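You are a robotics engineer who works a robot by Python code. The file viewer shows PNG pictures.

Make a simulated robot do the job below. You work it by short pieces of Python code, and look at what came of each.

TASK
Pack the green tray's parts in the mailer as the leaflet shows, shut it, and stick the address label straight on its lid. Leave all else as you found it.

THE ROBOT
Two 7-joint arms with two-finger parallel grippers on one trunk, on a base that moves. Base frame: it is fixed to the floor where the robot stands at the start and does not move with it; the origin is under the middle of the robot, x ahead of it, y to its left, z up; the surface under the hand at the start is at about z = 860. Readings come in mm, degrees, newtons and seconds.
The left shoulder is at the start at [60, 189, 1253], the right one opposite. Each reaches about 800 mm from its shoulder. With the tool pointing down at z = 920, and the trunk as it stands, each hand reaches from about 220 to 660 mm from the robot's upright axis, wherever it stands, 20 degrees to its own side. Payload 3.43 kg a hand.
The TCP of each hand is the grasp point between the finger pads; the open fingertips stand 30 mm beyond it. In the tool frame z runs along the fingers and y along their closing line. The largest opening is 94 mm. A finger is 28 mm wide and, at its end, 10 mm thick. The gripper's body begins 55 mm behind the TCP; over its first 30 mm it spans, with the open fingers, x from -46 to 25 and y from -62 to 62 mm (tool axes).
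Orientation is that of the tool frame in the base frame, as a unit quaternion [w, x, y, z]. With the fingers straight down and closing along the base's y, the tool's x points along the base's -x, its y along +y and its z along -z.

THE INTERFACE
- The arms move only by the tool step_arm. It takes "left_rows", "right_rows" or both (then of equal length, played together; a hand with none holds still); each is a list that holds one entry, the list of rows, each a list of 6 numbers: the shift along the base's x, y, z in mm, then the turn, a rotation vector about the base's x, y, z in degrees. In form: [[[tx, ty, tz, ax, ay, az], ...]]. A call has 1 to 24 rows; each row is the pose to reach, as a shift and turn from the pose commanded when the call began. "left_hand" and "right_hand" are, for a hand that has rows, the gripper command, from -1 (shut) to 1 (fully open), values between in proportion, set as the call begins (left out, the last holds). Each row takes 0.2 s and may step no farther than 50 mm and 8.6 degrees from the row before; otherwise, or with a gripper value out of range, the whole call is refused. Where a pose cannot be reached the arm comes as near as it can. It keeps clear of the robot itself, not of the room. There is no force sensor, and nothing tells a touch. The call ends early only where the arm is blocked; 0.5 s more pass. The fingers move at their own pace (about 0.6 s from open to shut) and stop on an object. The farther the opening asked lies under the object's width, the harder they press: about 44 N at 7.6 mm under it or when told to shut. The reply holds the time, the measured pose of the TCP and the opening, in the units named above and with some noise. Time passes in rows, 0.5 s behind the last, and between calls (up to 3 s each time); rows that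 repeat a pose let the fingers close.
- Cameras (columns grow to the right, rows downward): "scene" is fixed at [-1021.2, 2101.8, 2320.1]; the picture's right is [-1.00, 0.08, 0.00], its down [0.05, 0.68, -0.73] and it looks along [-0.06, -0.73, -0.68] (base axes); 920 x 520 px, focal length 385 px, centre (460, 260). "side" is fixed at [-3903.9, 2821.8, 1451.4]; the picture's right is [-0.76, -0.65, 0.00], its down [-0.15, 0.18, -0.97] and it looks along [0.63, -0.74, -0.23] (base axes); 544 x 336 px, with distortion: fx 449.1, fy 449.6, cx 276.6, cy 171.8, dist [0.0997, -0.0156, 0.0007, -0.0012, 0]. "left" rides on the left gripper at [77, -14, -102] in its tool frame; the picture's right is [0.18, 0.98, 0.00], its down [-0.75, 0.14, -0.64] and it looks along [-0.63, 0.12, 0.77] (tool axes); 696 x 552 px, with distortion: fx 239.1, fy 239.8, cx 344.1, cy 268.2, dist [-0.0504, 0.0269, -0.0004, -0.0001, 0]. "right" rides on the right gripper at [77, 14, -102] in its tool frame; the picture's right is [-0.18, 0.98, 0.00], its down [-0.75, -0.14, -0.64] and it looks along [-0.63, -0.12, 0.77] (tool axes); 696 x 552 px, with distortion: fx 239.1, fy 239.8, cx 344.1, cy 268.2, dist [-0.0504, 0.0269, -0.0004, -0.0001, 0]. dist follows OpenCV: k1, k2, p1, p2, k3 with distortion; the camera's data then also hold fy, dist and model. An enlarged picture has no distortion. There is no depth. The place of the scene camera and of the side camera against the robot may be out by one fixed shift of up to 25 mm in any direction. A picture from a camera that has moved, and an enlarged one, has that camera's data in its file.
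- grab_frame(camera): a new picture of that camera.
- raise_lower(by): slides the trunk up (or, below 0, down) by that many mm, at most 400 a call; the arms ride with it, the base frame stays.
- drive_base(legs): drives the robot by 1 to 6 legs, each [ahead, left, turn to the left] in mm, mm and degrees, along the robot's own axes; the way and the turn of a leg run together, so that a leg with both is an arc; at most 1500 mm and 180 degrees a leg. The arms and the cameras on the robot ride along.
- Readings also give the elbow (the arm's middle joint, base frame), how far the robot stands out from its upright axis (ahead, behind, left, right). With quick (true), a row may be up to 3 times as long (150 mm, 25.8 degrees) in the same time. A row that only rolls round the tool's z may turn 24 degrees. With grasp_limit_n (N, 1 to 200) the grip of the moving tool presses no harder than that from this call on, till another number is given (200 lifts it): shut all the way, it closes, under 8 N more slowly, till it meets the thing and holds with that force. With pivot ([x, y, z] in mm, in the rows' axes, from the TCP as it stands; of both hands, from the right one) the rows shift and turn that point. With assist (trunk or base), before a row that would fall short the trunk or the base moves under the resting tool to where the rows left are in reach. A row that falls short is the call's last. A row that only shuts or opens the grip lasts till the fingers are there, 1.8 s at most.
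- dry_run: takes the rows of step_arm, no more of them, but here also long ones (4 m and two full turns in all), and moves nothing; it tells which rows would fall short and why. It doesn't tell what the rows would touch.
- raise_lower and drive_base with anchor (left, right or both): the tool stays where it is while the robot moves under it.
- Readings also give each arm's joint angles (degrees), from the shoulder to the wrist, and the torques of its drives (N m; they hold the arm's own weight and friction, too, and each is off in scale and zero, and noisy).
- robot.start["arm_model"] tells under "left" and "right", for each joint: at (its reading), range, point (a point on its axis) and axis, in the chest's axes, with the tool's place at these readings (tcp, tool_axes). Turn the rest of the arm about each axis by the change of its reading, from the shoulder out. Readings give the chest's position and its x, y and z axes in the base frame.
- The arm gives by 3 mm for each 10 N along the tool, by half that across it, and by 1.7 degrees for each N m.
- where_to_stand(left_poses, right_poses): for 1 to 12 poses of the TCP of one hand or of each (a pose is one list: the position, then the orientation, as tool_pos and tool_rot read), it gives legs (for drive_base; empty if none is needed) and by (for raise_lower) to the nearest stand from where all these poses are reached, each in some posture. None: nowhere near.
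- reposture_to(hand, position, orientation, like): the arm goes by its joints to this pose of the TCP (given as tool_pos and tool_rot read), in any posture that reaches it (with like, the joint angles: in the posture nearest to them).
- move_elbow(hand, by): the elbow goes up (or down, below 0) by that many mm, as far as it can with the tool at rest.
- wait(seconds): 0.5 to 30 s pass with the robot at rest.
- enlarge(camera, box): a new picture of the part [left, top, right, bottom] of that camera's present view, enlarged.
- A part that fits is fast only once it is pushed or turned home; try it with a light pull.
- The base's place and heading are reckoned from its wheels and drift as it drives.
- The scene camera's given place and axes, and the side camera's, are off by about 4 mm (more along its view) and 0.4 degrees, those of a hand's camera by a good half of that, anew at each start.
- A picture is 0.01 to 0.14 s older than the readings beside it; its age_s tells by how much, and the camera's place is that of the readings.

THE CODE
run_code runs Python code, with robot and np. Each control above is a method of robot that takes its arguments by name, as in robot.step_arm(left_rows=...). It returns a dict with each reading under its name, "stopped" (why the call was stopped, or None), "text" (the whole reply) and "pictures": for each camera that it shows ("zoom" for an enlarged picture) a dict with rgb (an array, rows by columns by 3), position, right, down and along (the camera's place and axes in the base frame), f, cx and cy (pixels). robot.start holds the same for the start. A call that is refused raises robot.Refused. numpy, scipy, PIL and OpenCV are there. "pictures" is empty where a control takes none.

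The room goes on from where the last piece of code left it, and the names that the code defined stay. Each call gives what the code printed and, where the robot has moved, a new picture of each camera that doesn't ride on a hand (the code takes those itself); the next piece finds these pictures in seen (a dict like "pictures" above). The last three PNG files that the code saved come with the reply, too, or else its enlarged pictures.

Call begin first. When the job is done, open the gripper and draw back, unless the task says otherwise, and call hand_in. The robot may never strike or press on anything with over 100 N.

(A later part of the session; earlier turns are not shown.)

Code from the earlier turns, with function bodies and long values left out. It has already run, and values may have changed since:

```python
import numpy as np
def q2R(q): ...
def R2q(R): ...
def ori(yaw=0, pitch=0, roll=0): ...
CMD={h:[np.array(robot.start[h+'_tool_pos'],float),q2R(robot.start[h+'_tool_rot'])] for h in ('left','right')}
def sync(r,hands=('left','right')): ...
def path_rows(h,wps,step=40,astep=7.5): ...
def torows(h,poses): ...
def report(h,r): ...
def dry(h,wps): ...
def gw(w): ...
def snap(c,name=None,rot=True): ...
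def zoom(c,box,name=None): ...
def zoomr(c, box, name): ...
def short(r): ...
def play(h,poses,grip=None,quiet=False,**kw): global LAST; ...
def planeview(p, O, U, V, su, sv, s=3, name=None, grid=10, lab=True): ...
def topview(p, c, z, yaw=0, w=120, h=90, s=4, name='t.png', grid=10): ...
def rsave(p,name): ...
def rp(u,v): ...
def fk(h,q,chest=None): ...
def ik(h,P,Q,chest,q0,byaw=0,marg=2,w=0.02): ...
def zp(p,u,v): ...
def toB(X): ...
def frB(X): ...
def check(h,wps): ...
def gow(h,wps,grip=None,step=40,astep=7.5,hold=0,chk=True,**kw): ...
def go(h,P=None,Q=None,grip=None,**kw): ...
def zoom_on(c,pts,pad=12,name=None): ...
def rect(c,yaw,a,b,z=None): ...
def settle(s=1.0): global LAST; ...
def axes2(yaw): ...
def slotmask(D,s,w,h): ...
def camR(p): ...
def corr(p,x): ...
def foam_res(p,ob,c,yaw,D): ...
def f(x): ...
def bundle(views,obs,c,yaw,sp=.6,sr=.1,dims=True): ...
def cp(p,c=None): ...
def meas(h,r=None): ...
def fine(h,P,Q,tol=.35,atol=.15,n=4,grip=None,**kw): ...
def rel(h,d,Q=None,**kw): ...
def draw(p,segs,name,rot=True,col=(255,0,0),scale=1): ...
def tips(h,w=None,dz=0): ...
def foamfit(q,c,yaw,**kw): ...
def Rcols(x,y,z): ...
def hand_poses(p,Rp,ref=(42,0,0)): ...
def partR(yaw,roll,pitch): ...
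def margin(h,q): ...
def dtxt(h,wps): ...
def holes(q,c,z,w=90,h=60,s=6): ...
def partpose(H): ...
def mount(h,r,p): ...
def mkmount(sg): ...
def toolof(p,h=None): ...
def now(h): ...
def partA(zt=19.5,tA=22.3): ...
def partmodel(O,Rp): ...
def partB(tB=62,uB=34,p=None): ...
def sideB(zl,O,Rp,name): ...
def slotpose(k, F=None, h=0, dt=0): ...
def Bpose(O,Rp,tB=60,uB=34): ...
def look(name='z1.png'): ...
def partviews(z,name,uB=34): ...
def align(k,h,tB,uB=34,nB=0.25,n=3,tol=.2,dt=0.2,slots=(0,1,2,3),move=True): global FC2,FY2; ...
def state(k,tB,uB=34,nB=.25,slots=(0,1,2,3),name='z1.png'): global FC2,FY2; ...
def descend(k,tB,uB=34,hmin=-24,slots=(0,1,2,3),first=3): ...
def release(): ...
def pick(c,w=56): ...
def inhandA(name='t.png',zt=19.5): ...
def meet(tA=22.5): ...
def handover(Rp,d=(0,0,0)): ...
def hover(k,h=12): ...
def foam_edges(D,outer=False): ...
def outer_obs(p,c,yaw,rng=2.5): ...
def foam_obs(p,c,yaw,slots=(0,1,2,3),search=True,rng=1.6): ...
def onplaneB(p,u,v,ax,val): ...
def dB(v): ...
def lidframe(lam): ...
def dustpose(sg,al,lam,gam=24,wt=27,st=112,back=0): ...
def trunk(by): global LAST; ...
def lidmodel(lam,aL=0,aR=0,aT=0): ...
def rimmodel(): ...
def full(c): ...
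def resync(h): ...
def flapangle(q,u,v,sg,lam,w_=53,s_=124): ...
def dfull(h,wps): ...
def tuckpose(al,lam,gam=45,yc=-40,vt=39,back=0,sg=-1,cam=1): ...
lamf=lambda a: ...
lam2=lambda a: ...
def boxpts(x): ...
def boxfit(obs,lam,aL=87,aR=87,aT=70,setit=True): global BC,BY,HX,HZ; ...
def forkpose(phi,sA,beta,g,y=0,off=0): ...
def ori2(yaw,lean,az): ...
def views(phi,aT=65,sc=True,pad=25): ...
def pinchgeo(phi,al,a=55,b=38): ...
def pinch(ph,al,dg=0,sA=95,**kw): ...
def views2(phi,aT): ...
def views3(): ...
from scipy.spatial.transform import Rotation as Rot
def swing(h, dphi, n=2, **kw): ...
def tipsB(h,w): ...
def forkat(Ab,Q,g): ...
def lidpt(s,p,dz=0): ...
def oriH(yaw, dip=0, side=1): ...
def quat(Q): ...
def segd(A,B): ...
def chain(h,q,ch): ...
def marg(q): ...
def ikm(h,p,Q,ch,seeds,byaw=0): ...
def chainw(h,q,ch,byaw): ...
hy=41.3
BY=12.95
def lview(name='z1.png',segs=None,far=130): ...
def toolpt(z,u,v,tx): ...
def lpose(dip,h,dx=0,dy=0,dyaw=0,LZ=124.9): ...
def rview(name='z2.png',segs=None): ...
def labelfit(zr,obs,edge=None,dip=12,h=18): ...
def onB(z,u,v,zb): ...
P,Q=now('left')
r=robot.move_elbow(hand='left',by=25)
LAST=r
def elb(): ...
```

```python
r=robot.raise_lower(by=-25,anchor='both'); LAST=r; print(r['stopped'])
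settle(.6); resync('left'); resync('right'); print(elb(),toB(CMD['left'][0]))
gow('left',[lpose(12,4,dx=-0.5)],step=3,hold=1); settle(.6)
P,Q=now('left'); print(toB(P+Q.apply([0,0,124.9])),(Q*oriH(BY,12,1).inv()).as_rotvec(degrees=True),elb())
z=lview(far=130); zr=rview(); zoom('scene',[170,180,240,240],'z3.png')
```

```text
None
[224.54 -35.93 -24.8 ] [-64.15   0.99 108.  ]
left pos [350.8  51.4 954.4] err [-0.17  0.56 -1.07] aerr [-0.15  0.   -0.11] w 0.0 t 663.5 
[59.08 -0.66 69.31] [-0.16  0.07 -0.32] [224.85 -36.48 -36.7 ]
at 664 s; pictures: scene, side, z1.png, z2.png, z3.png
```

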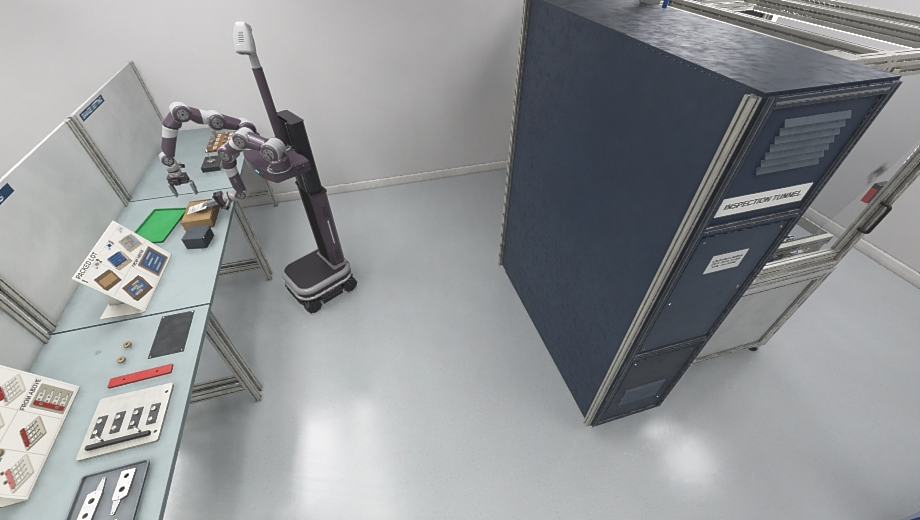

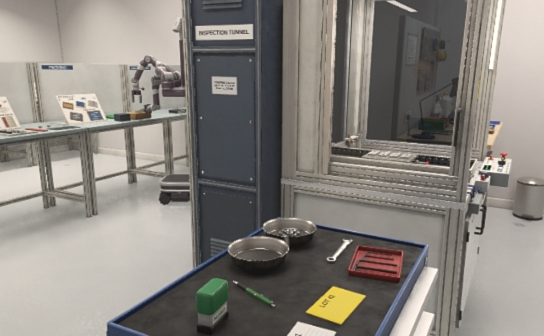

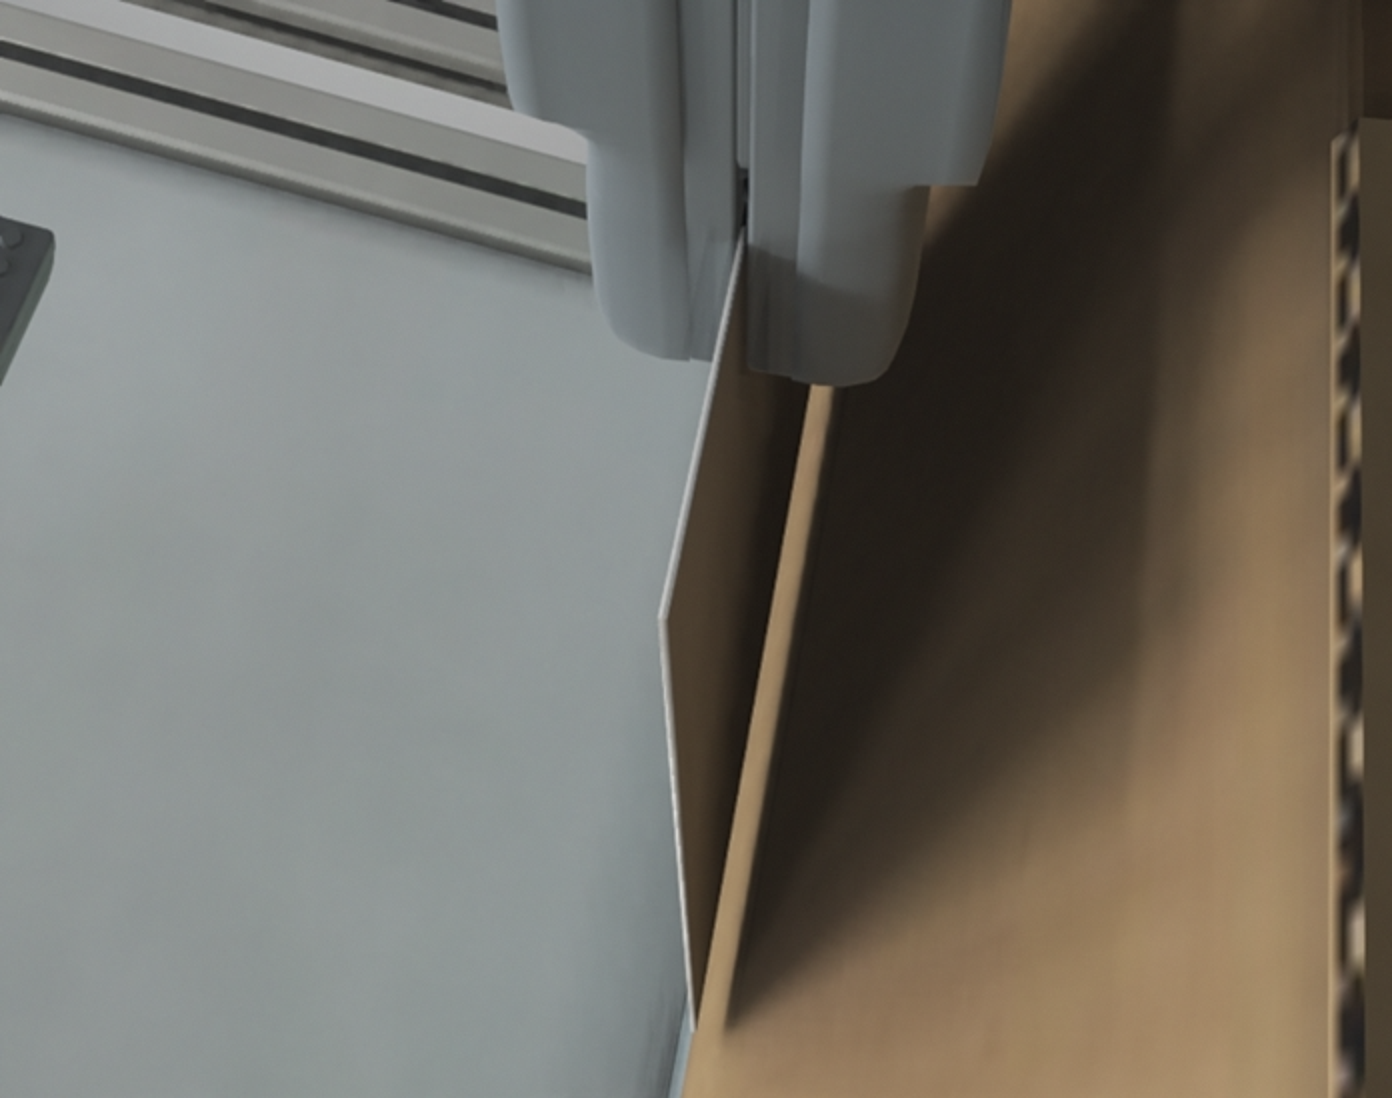

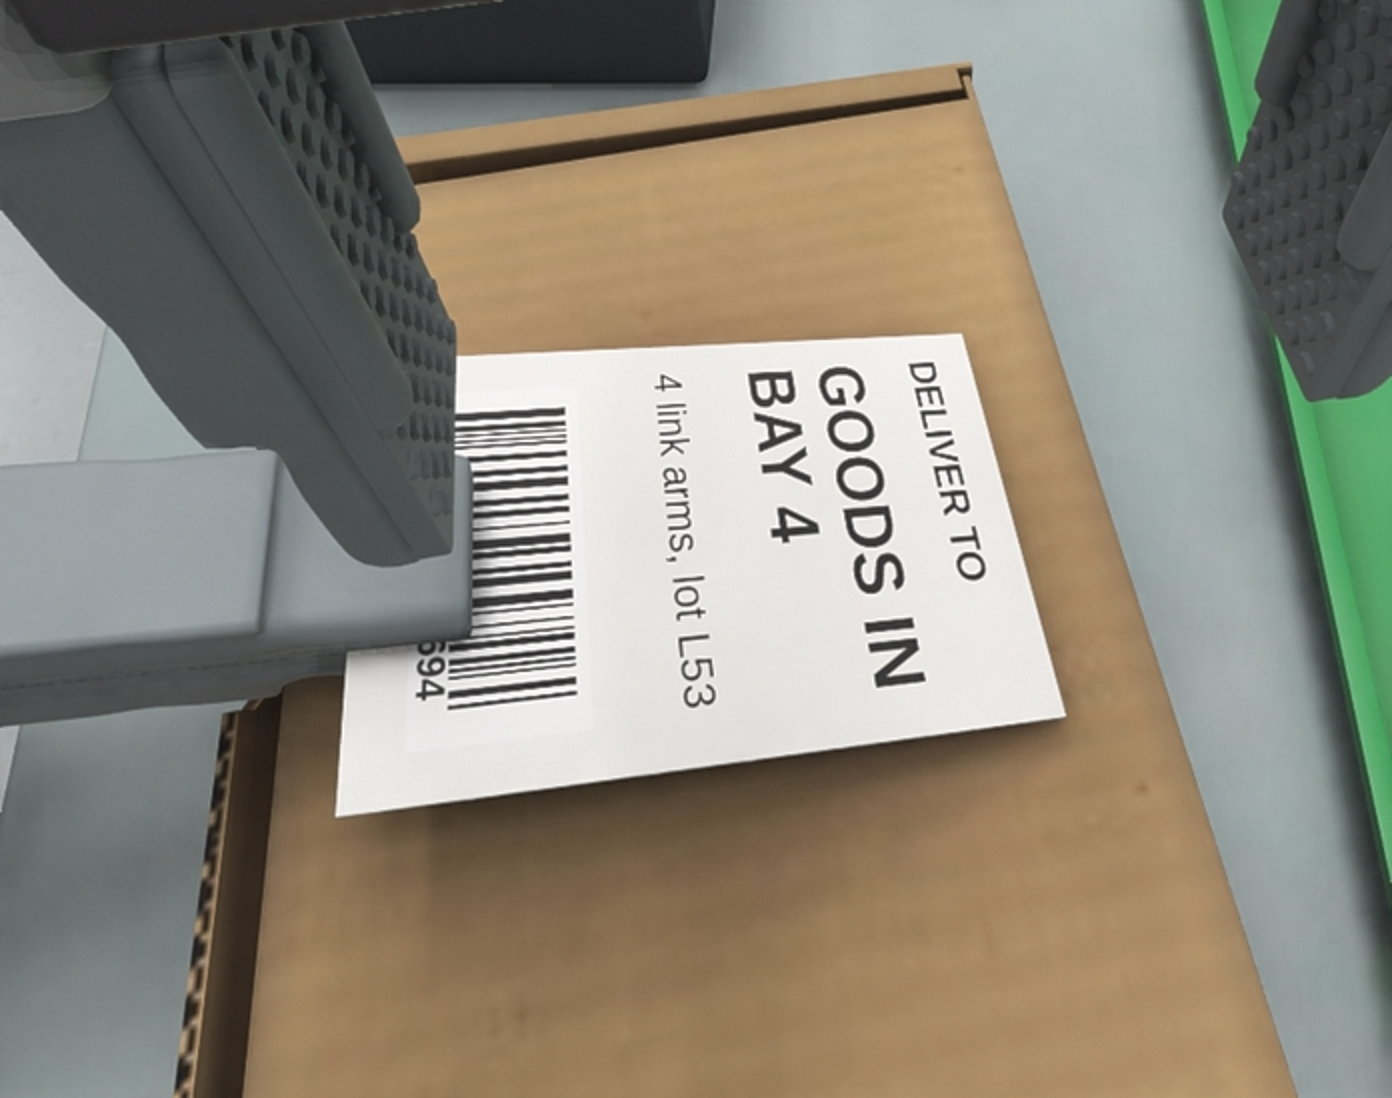

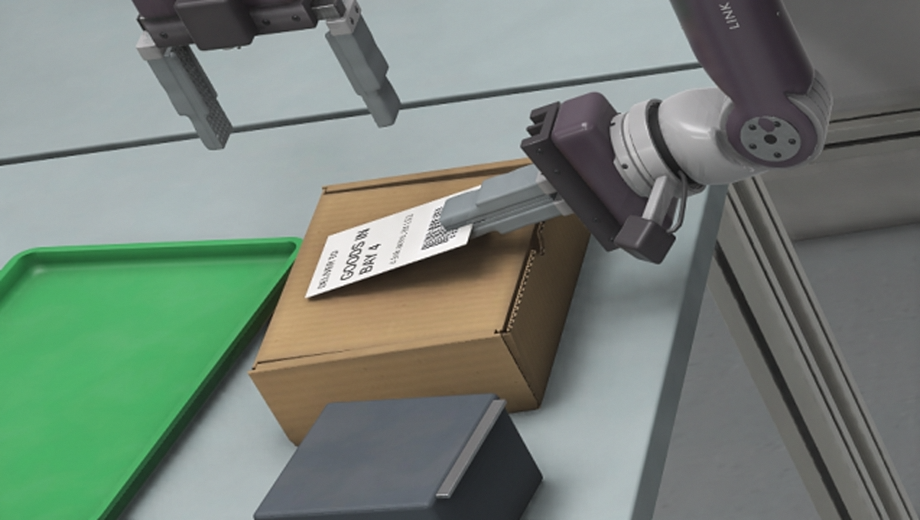

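```python
x=labelfit(zr,[('FL',961,334),('FR',1066,716),('NR',336,817),('eL',459,356)],h=4)
a=onB(zr,979,110,65.5); b=onB(zr,1296,1095,65.5); print('back edge',a,b,np.degrees(np.arctan2(-(a[0]-b[0]),a[1]-b[1])))
a=onB(zr,282,690,62.5); b=onB(zr,243,1095,62.5); print('lid front edge',a,b,np.degrees(np.arctan2(-(a[0]-b[0]),a[1]-b[1])))
print('lid BL',onB(zr,966,98,65.5),'left edge',onB(zr,420,183,63))
print(toolpt(z,694,1029,37),toolpt(z,727,1029,37))
```

```text
far edge x,y,z, dyaw,dip,roll [59.34 -0.87 69.38 -0.04 12.1  -0.16] res 0.14913313725922706
back edge [78.41 97.82 65.5 ] [ 78.11 -93.24  65.5 ] -0.09057206499664604
lid front edge [-71.16  -7.49  62.5 ] [-71.05 -64.9   62.5 ] 0.10783628371749243
lid BL [ 76.27 102.09  65.5 ] left edge [-51.29 101.53  63.  ]
[ 37.     0.2  129.22] [ 37.    -3.25 125.76]
at 664 s; pictures: none, as the robot has not moved
```

```python
go('right',frB((56,0,150)),ori(BY+90),grip=-1,step=20,hold=1)
rel('left',dB((0.5,0.6,-3.7)),step=1.5,hold=2); settle(.6)
P,Q=now('left'); print(toB(P+Q.apply([0,0,124.9])),(Q*oriH(BY,12,1).inv()).as_rotvec(degrees=True),elb())
P,Q=now('right'); print(toB(P+Q.apply([0,0,30])),LAST['right_joint angles'],LAST['right_elbow'],LAST['chest position'])
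z=lview(far=130); zr=rview(); zoom('scene',[170,180,240,240],'z3.png')
```

```text
right pos [ 465.4   78.2 1009.7] err [-1.03  0.81 -0.3 ] aerr [ 0.11 -0.23 -0.04] w 0.1 t 665.7 
left pos [350.6  50.7 951.6] err [-0.72 -0.84 -0.17] aerr [-0.08 -0.05 -0.07] w 0.0 t 666.8 
[58.61 -0.61 66.28] [-0.08 -0.01 -0.13] [224.67 -39.11 -42.3 ]
[ 55.05   0.34 120.95] [3.3, 66.9, -10.4, 91.7, -0.3, 31.5, -64.7] [324.8, -31.6, 1427.3] [-75.9, -107.4, 1307.7]
at 667 s; pictures: scene, side, z1.png, z2.png, z3.png
```

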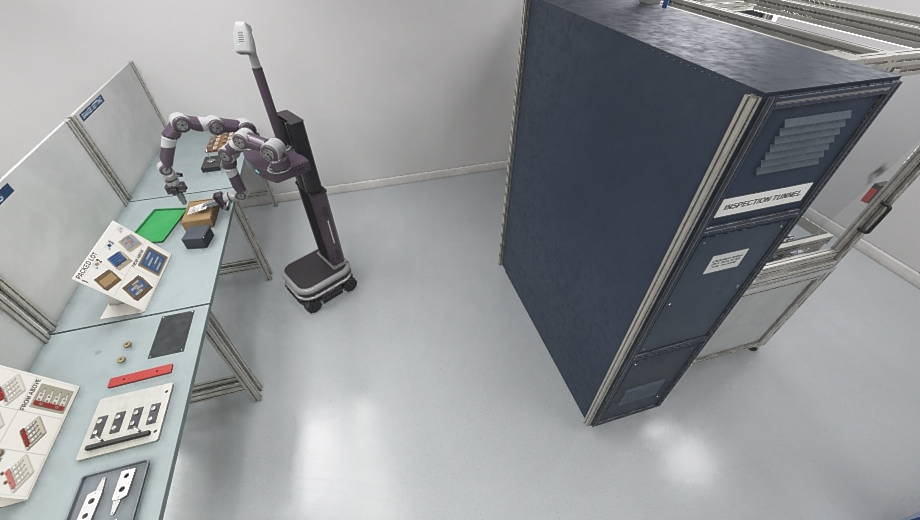

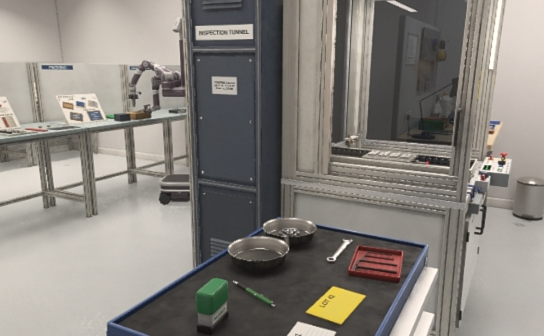

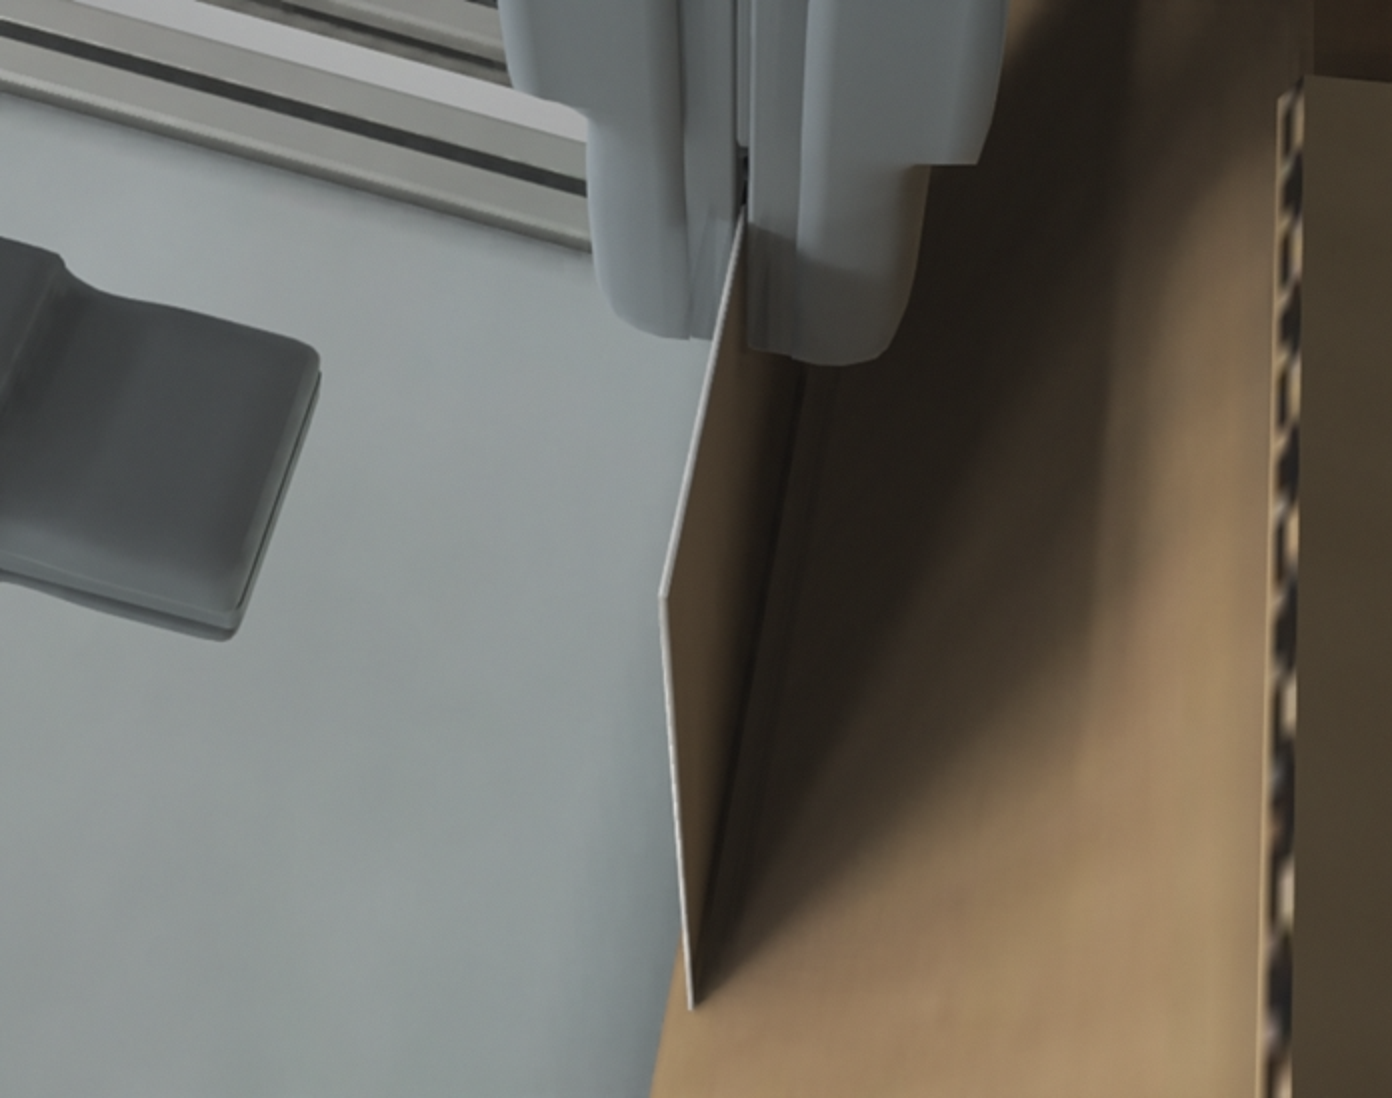

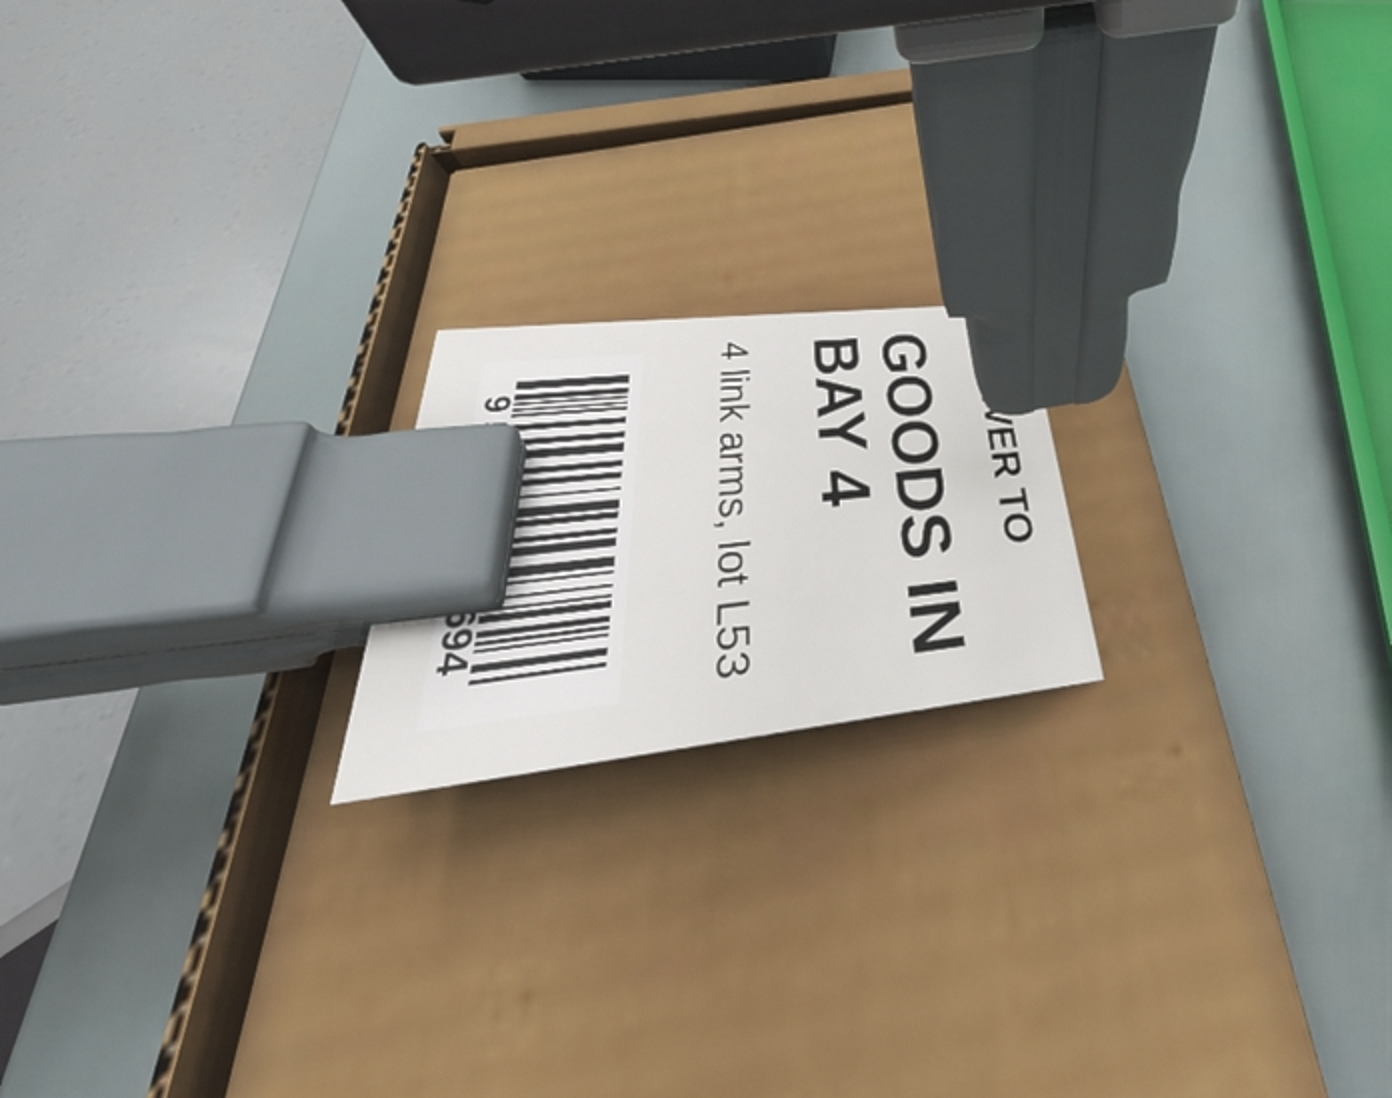

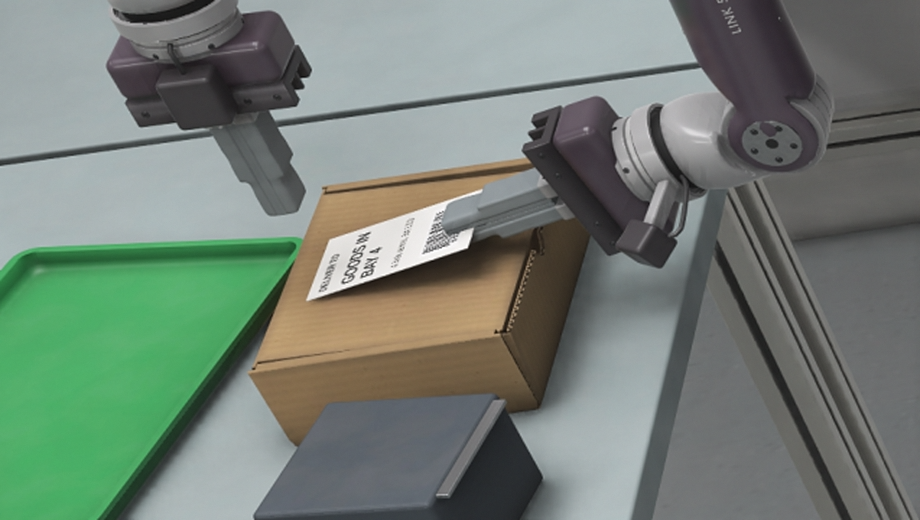

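```python
def rtip():
    P,Q=now('right'); return toB(P+Q.apply([0,0,30]))
gow('right',[(frB((53,-0.5,115)),ori(BY+90)),(frB((53,-0.5,101)),ori(BY+90))],step=7,hold=2); settle(.5)
print(rtip(),LAST['right_joint torques'],LAST['right_elbow'],LAST['left_elbow'],LAST['chest position'])
z=lview(far=130); zr=rview(); zoom('scene',[170,180,240,240],'z3.png')
```

```text
right pos [461.3  78.3 961.7] err [-2.32  2.07  0.7 ] aerr [ 0.11 -0.23 -0.04] w 0.1 t 669.5 
[52.45  0.55 73.09] [-0.79, -16.05, -8.69, -2.93, 0.05, 0.05, -0.03] [337.3, -19.5, 1391.0] [118.7, 11.5, 1265.4] [-75.9, -107.4, 1307.7]
at 670 s; pictures: scene, side, z1.png, z2.png, z3.png
```

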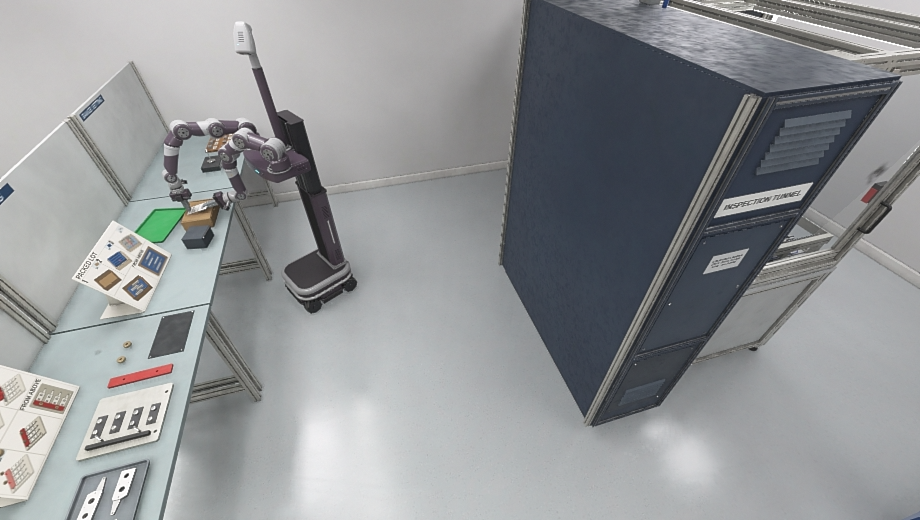

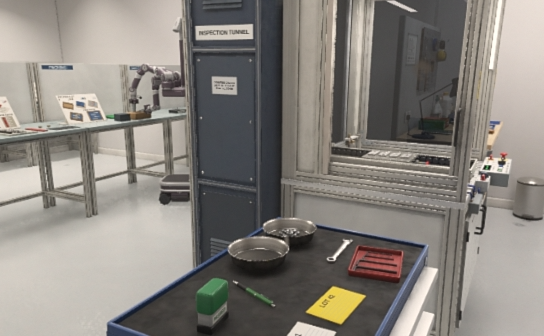

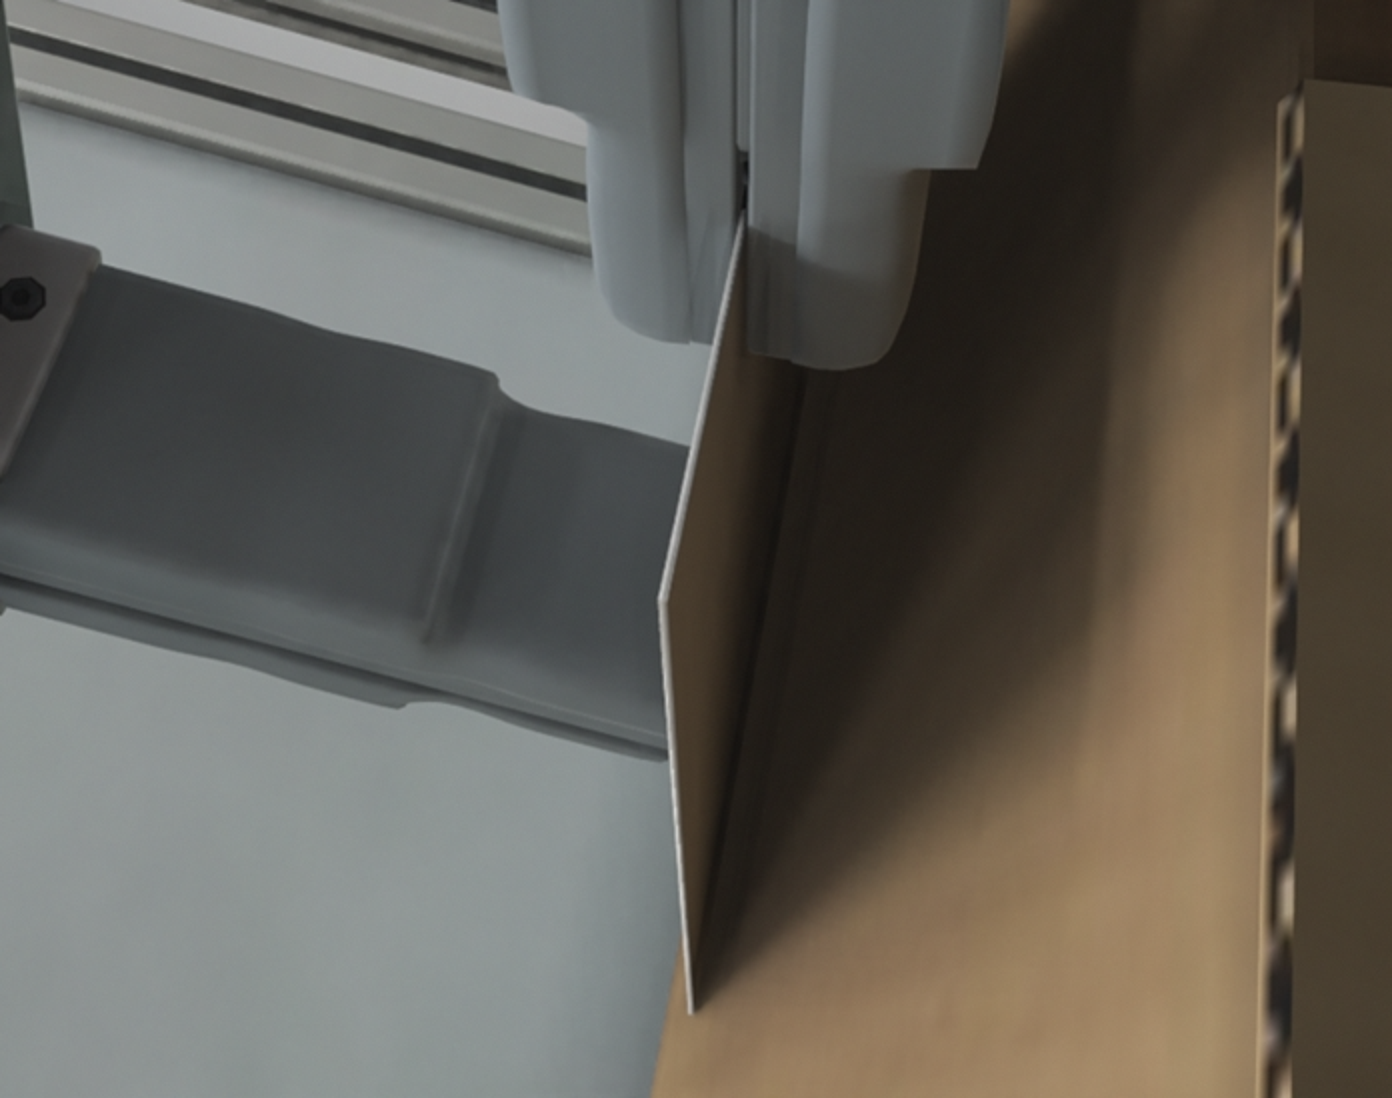

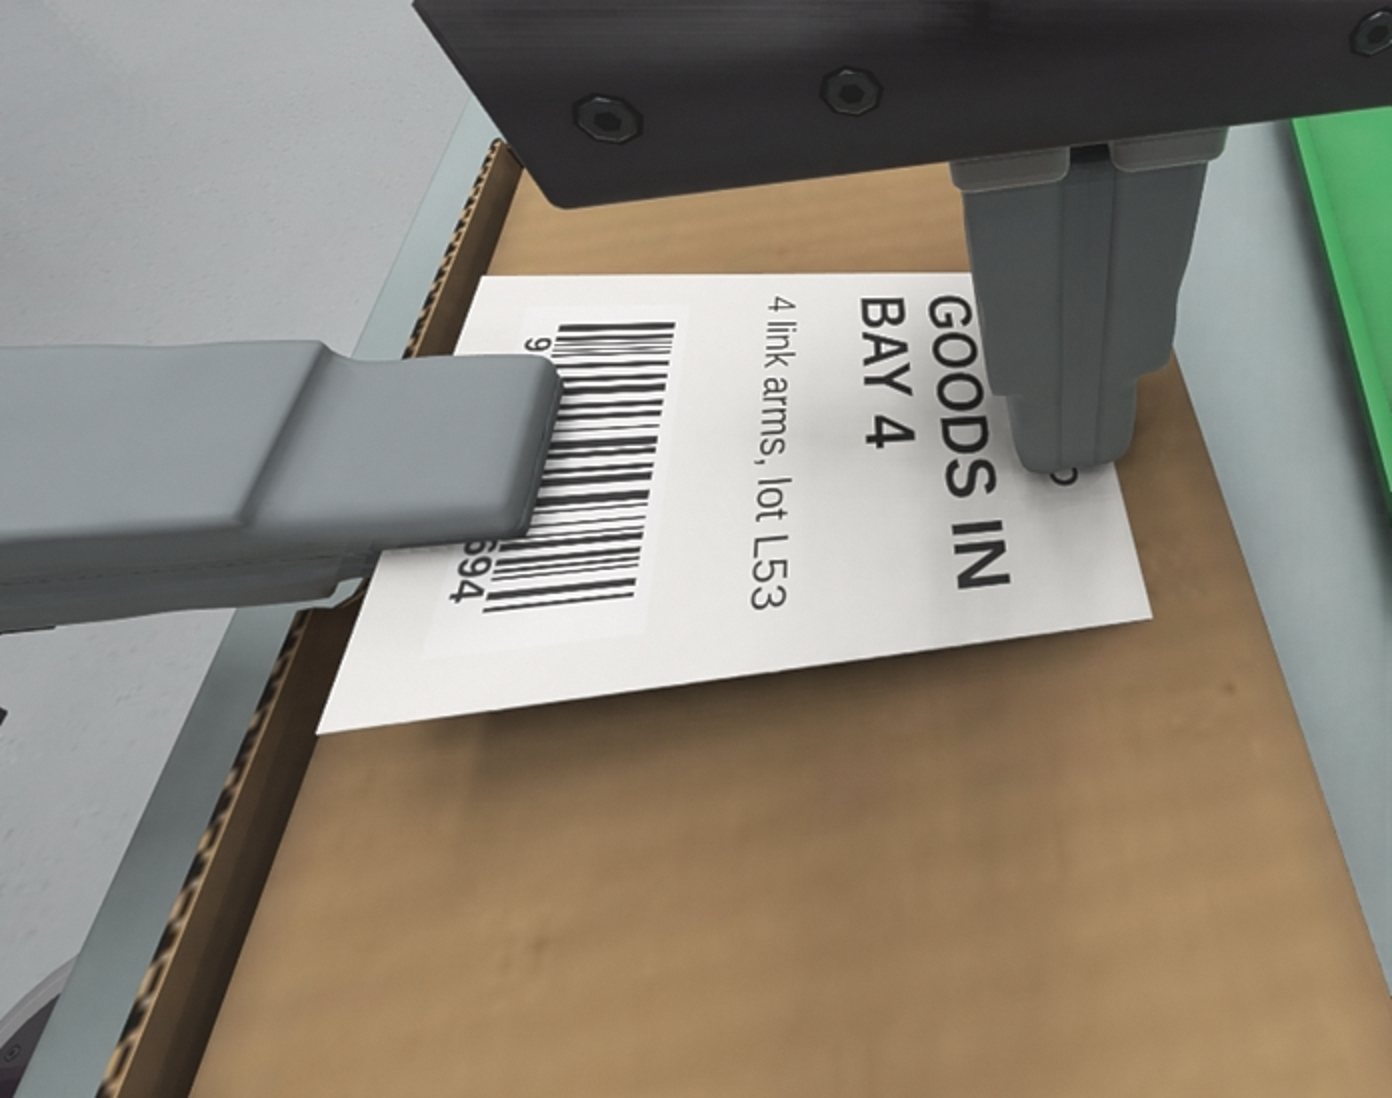

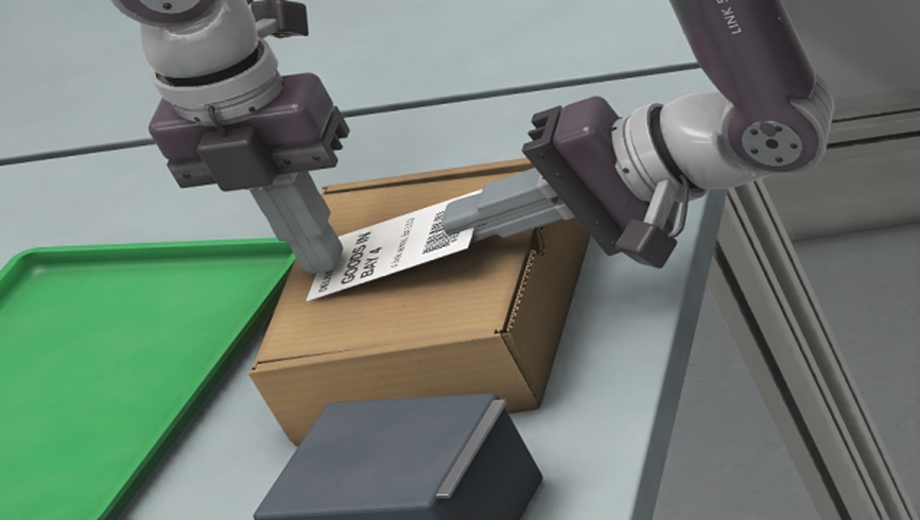

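```python
for dz in (-4,-2):
    rel('right',(0,0,dz),step=2,hold=2,chk=False); settle(.5)
    print(rtip(),toB(CMD['right'][0])[2]-30,LAST['right_joint torques'],LAST['left_joint torques'])
z=lview(far=130); zr=rview(); zoom('scene',[170,180,240,240],'z3.png')
```

```text
right pos [461.3  78.4 959.5] err [-2.32  2.17  2.5 ] aerr [ 0.18 -0.14 -0.04] w 0.1 t 670.9 
[52.06  1.29 69.48] 67.0 [-0.36, -14.51, -7.86, -2.58, 0.02, -0.34, -0.03] [-0.26, -14.21, -5.28, -2.05, -0.07, -0.91, 0.04]
right pos [461.4  78.4 959.1] err [-2.22  2.17  4.1 ] aerr [ 0.18 -0.14 -0.04] w 0.1 t 672.1 
[52.03  1.26 69.16] 65.0 [-0.37, -13.44, -7.45, -2.55, 0.02, -0.55, -0.01] [-0.44, -14.42, -5.25, -2.05, -0.08, -1.0, 0.04]
at 673 s; pictures: scene, side, z1.png, z2.png, z3.png
```

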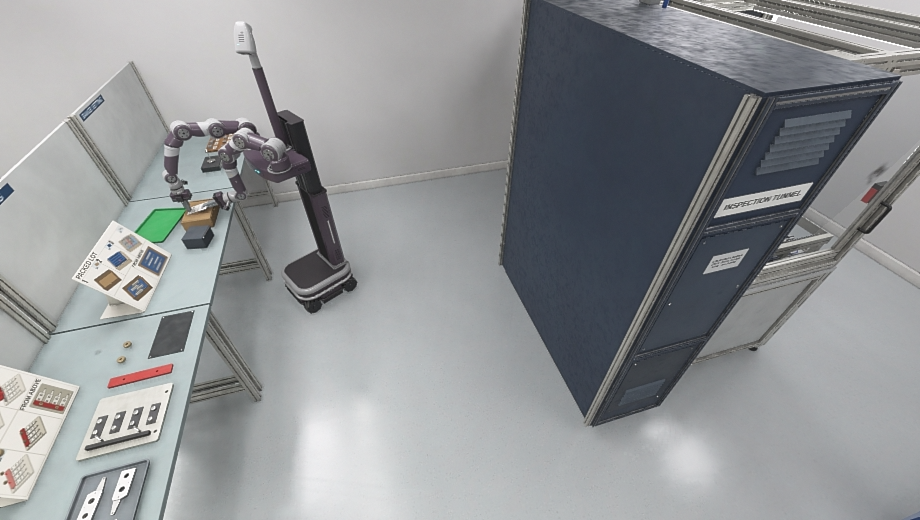

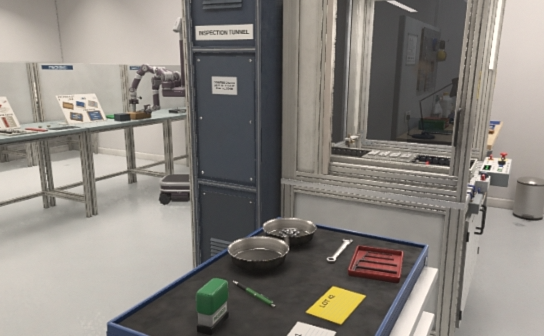

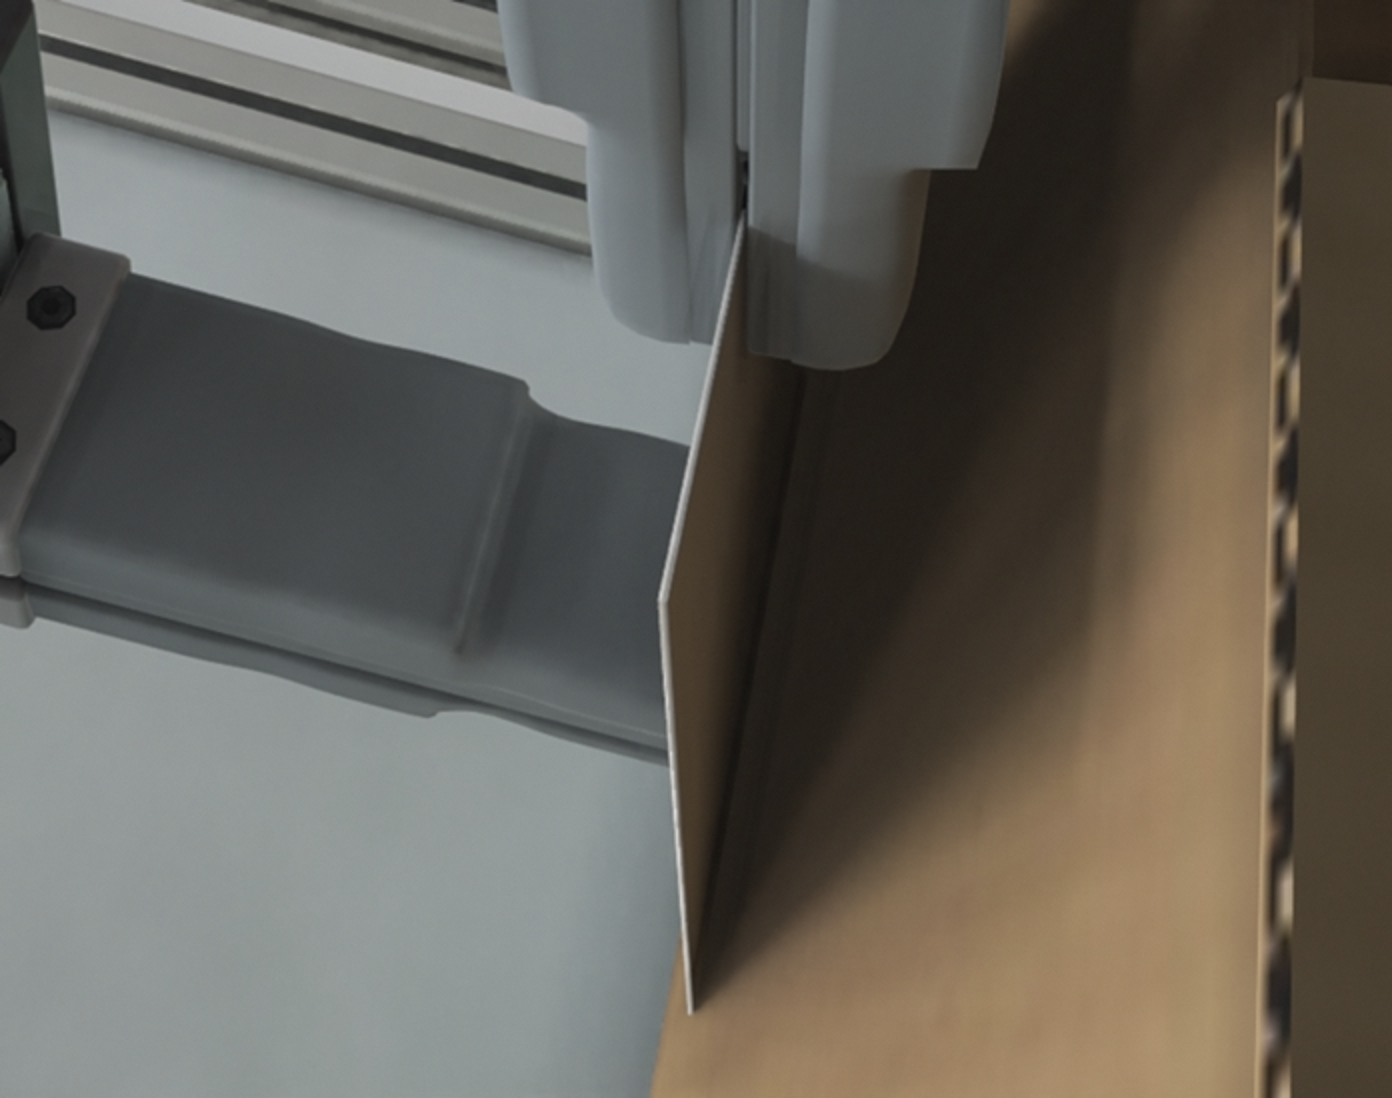

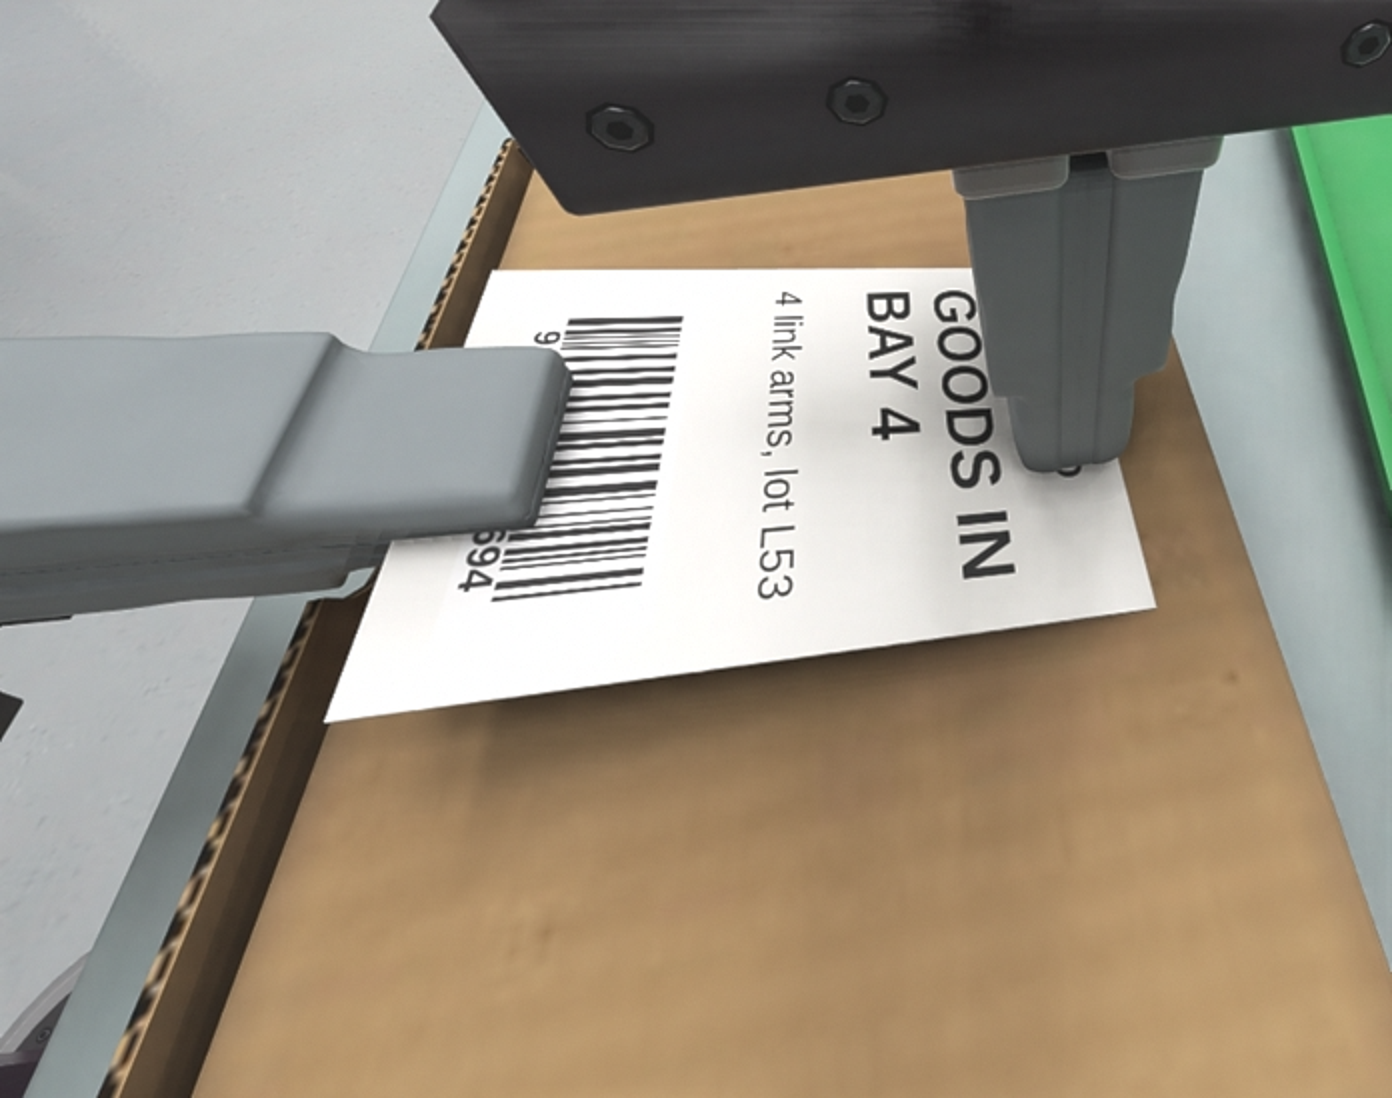

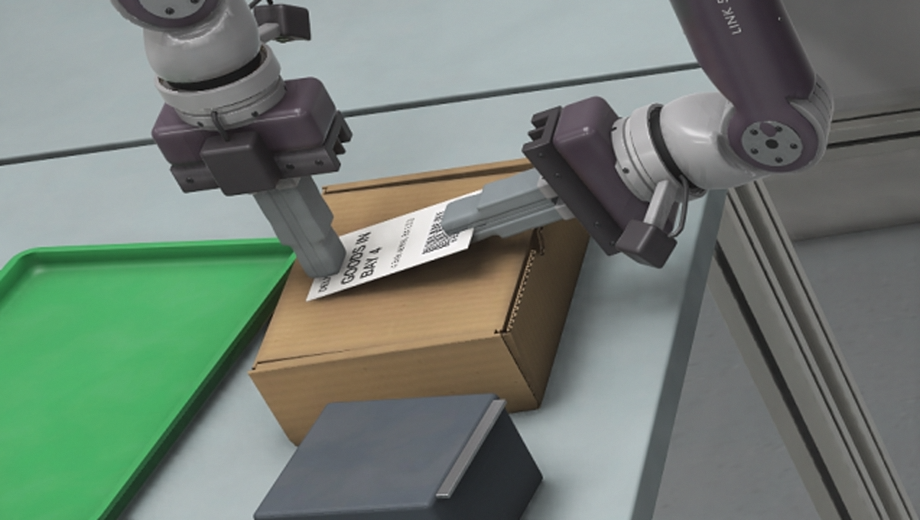

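```python
ax=CMD['left'][1].apply([0,0,1])
rel('left',(0,0,0),grip=gw(7),hold=3,chk=False)
z=lview(far=130,name='z1.png')
rel('left',-ax*10,step=2,hold=1); settle(.5)
print(rtip(),LAST['right_joint torques'],LAST['left_gripper_width'])
zr=rview(); zoom('scene',[170,180,240,240],'z3.png')
```

```text
left pos [350.3  50.5 951.3] err [-1.02 -1.04 -0.47] aerr [-0.07  0.07  0.17] w 6.0 t 673.8 
left pos [342.   49.6 954.3] err [0.21 0.25 0.45] aerr [-0.07  0.07  0.17] w 6.0 t 675.1 
[52.59  0.1  69.19] [-0.61, -13.49, -6.81, -2.0, 0.01, -0.14, -0.03] 6.0
at 676 s; pictures: scene, side, z1.png, z2.png, z3.png
```

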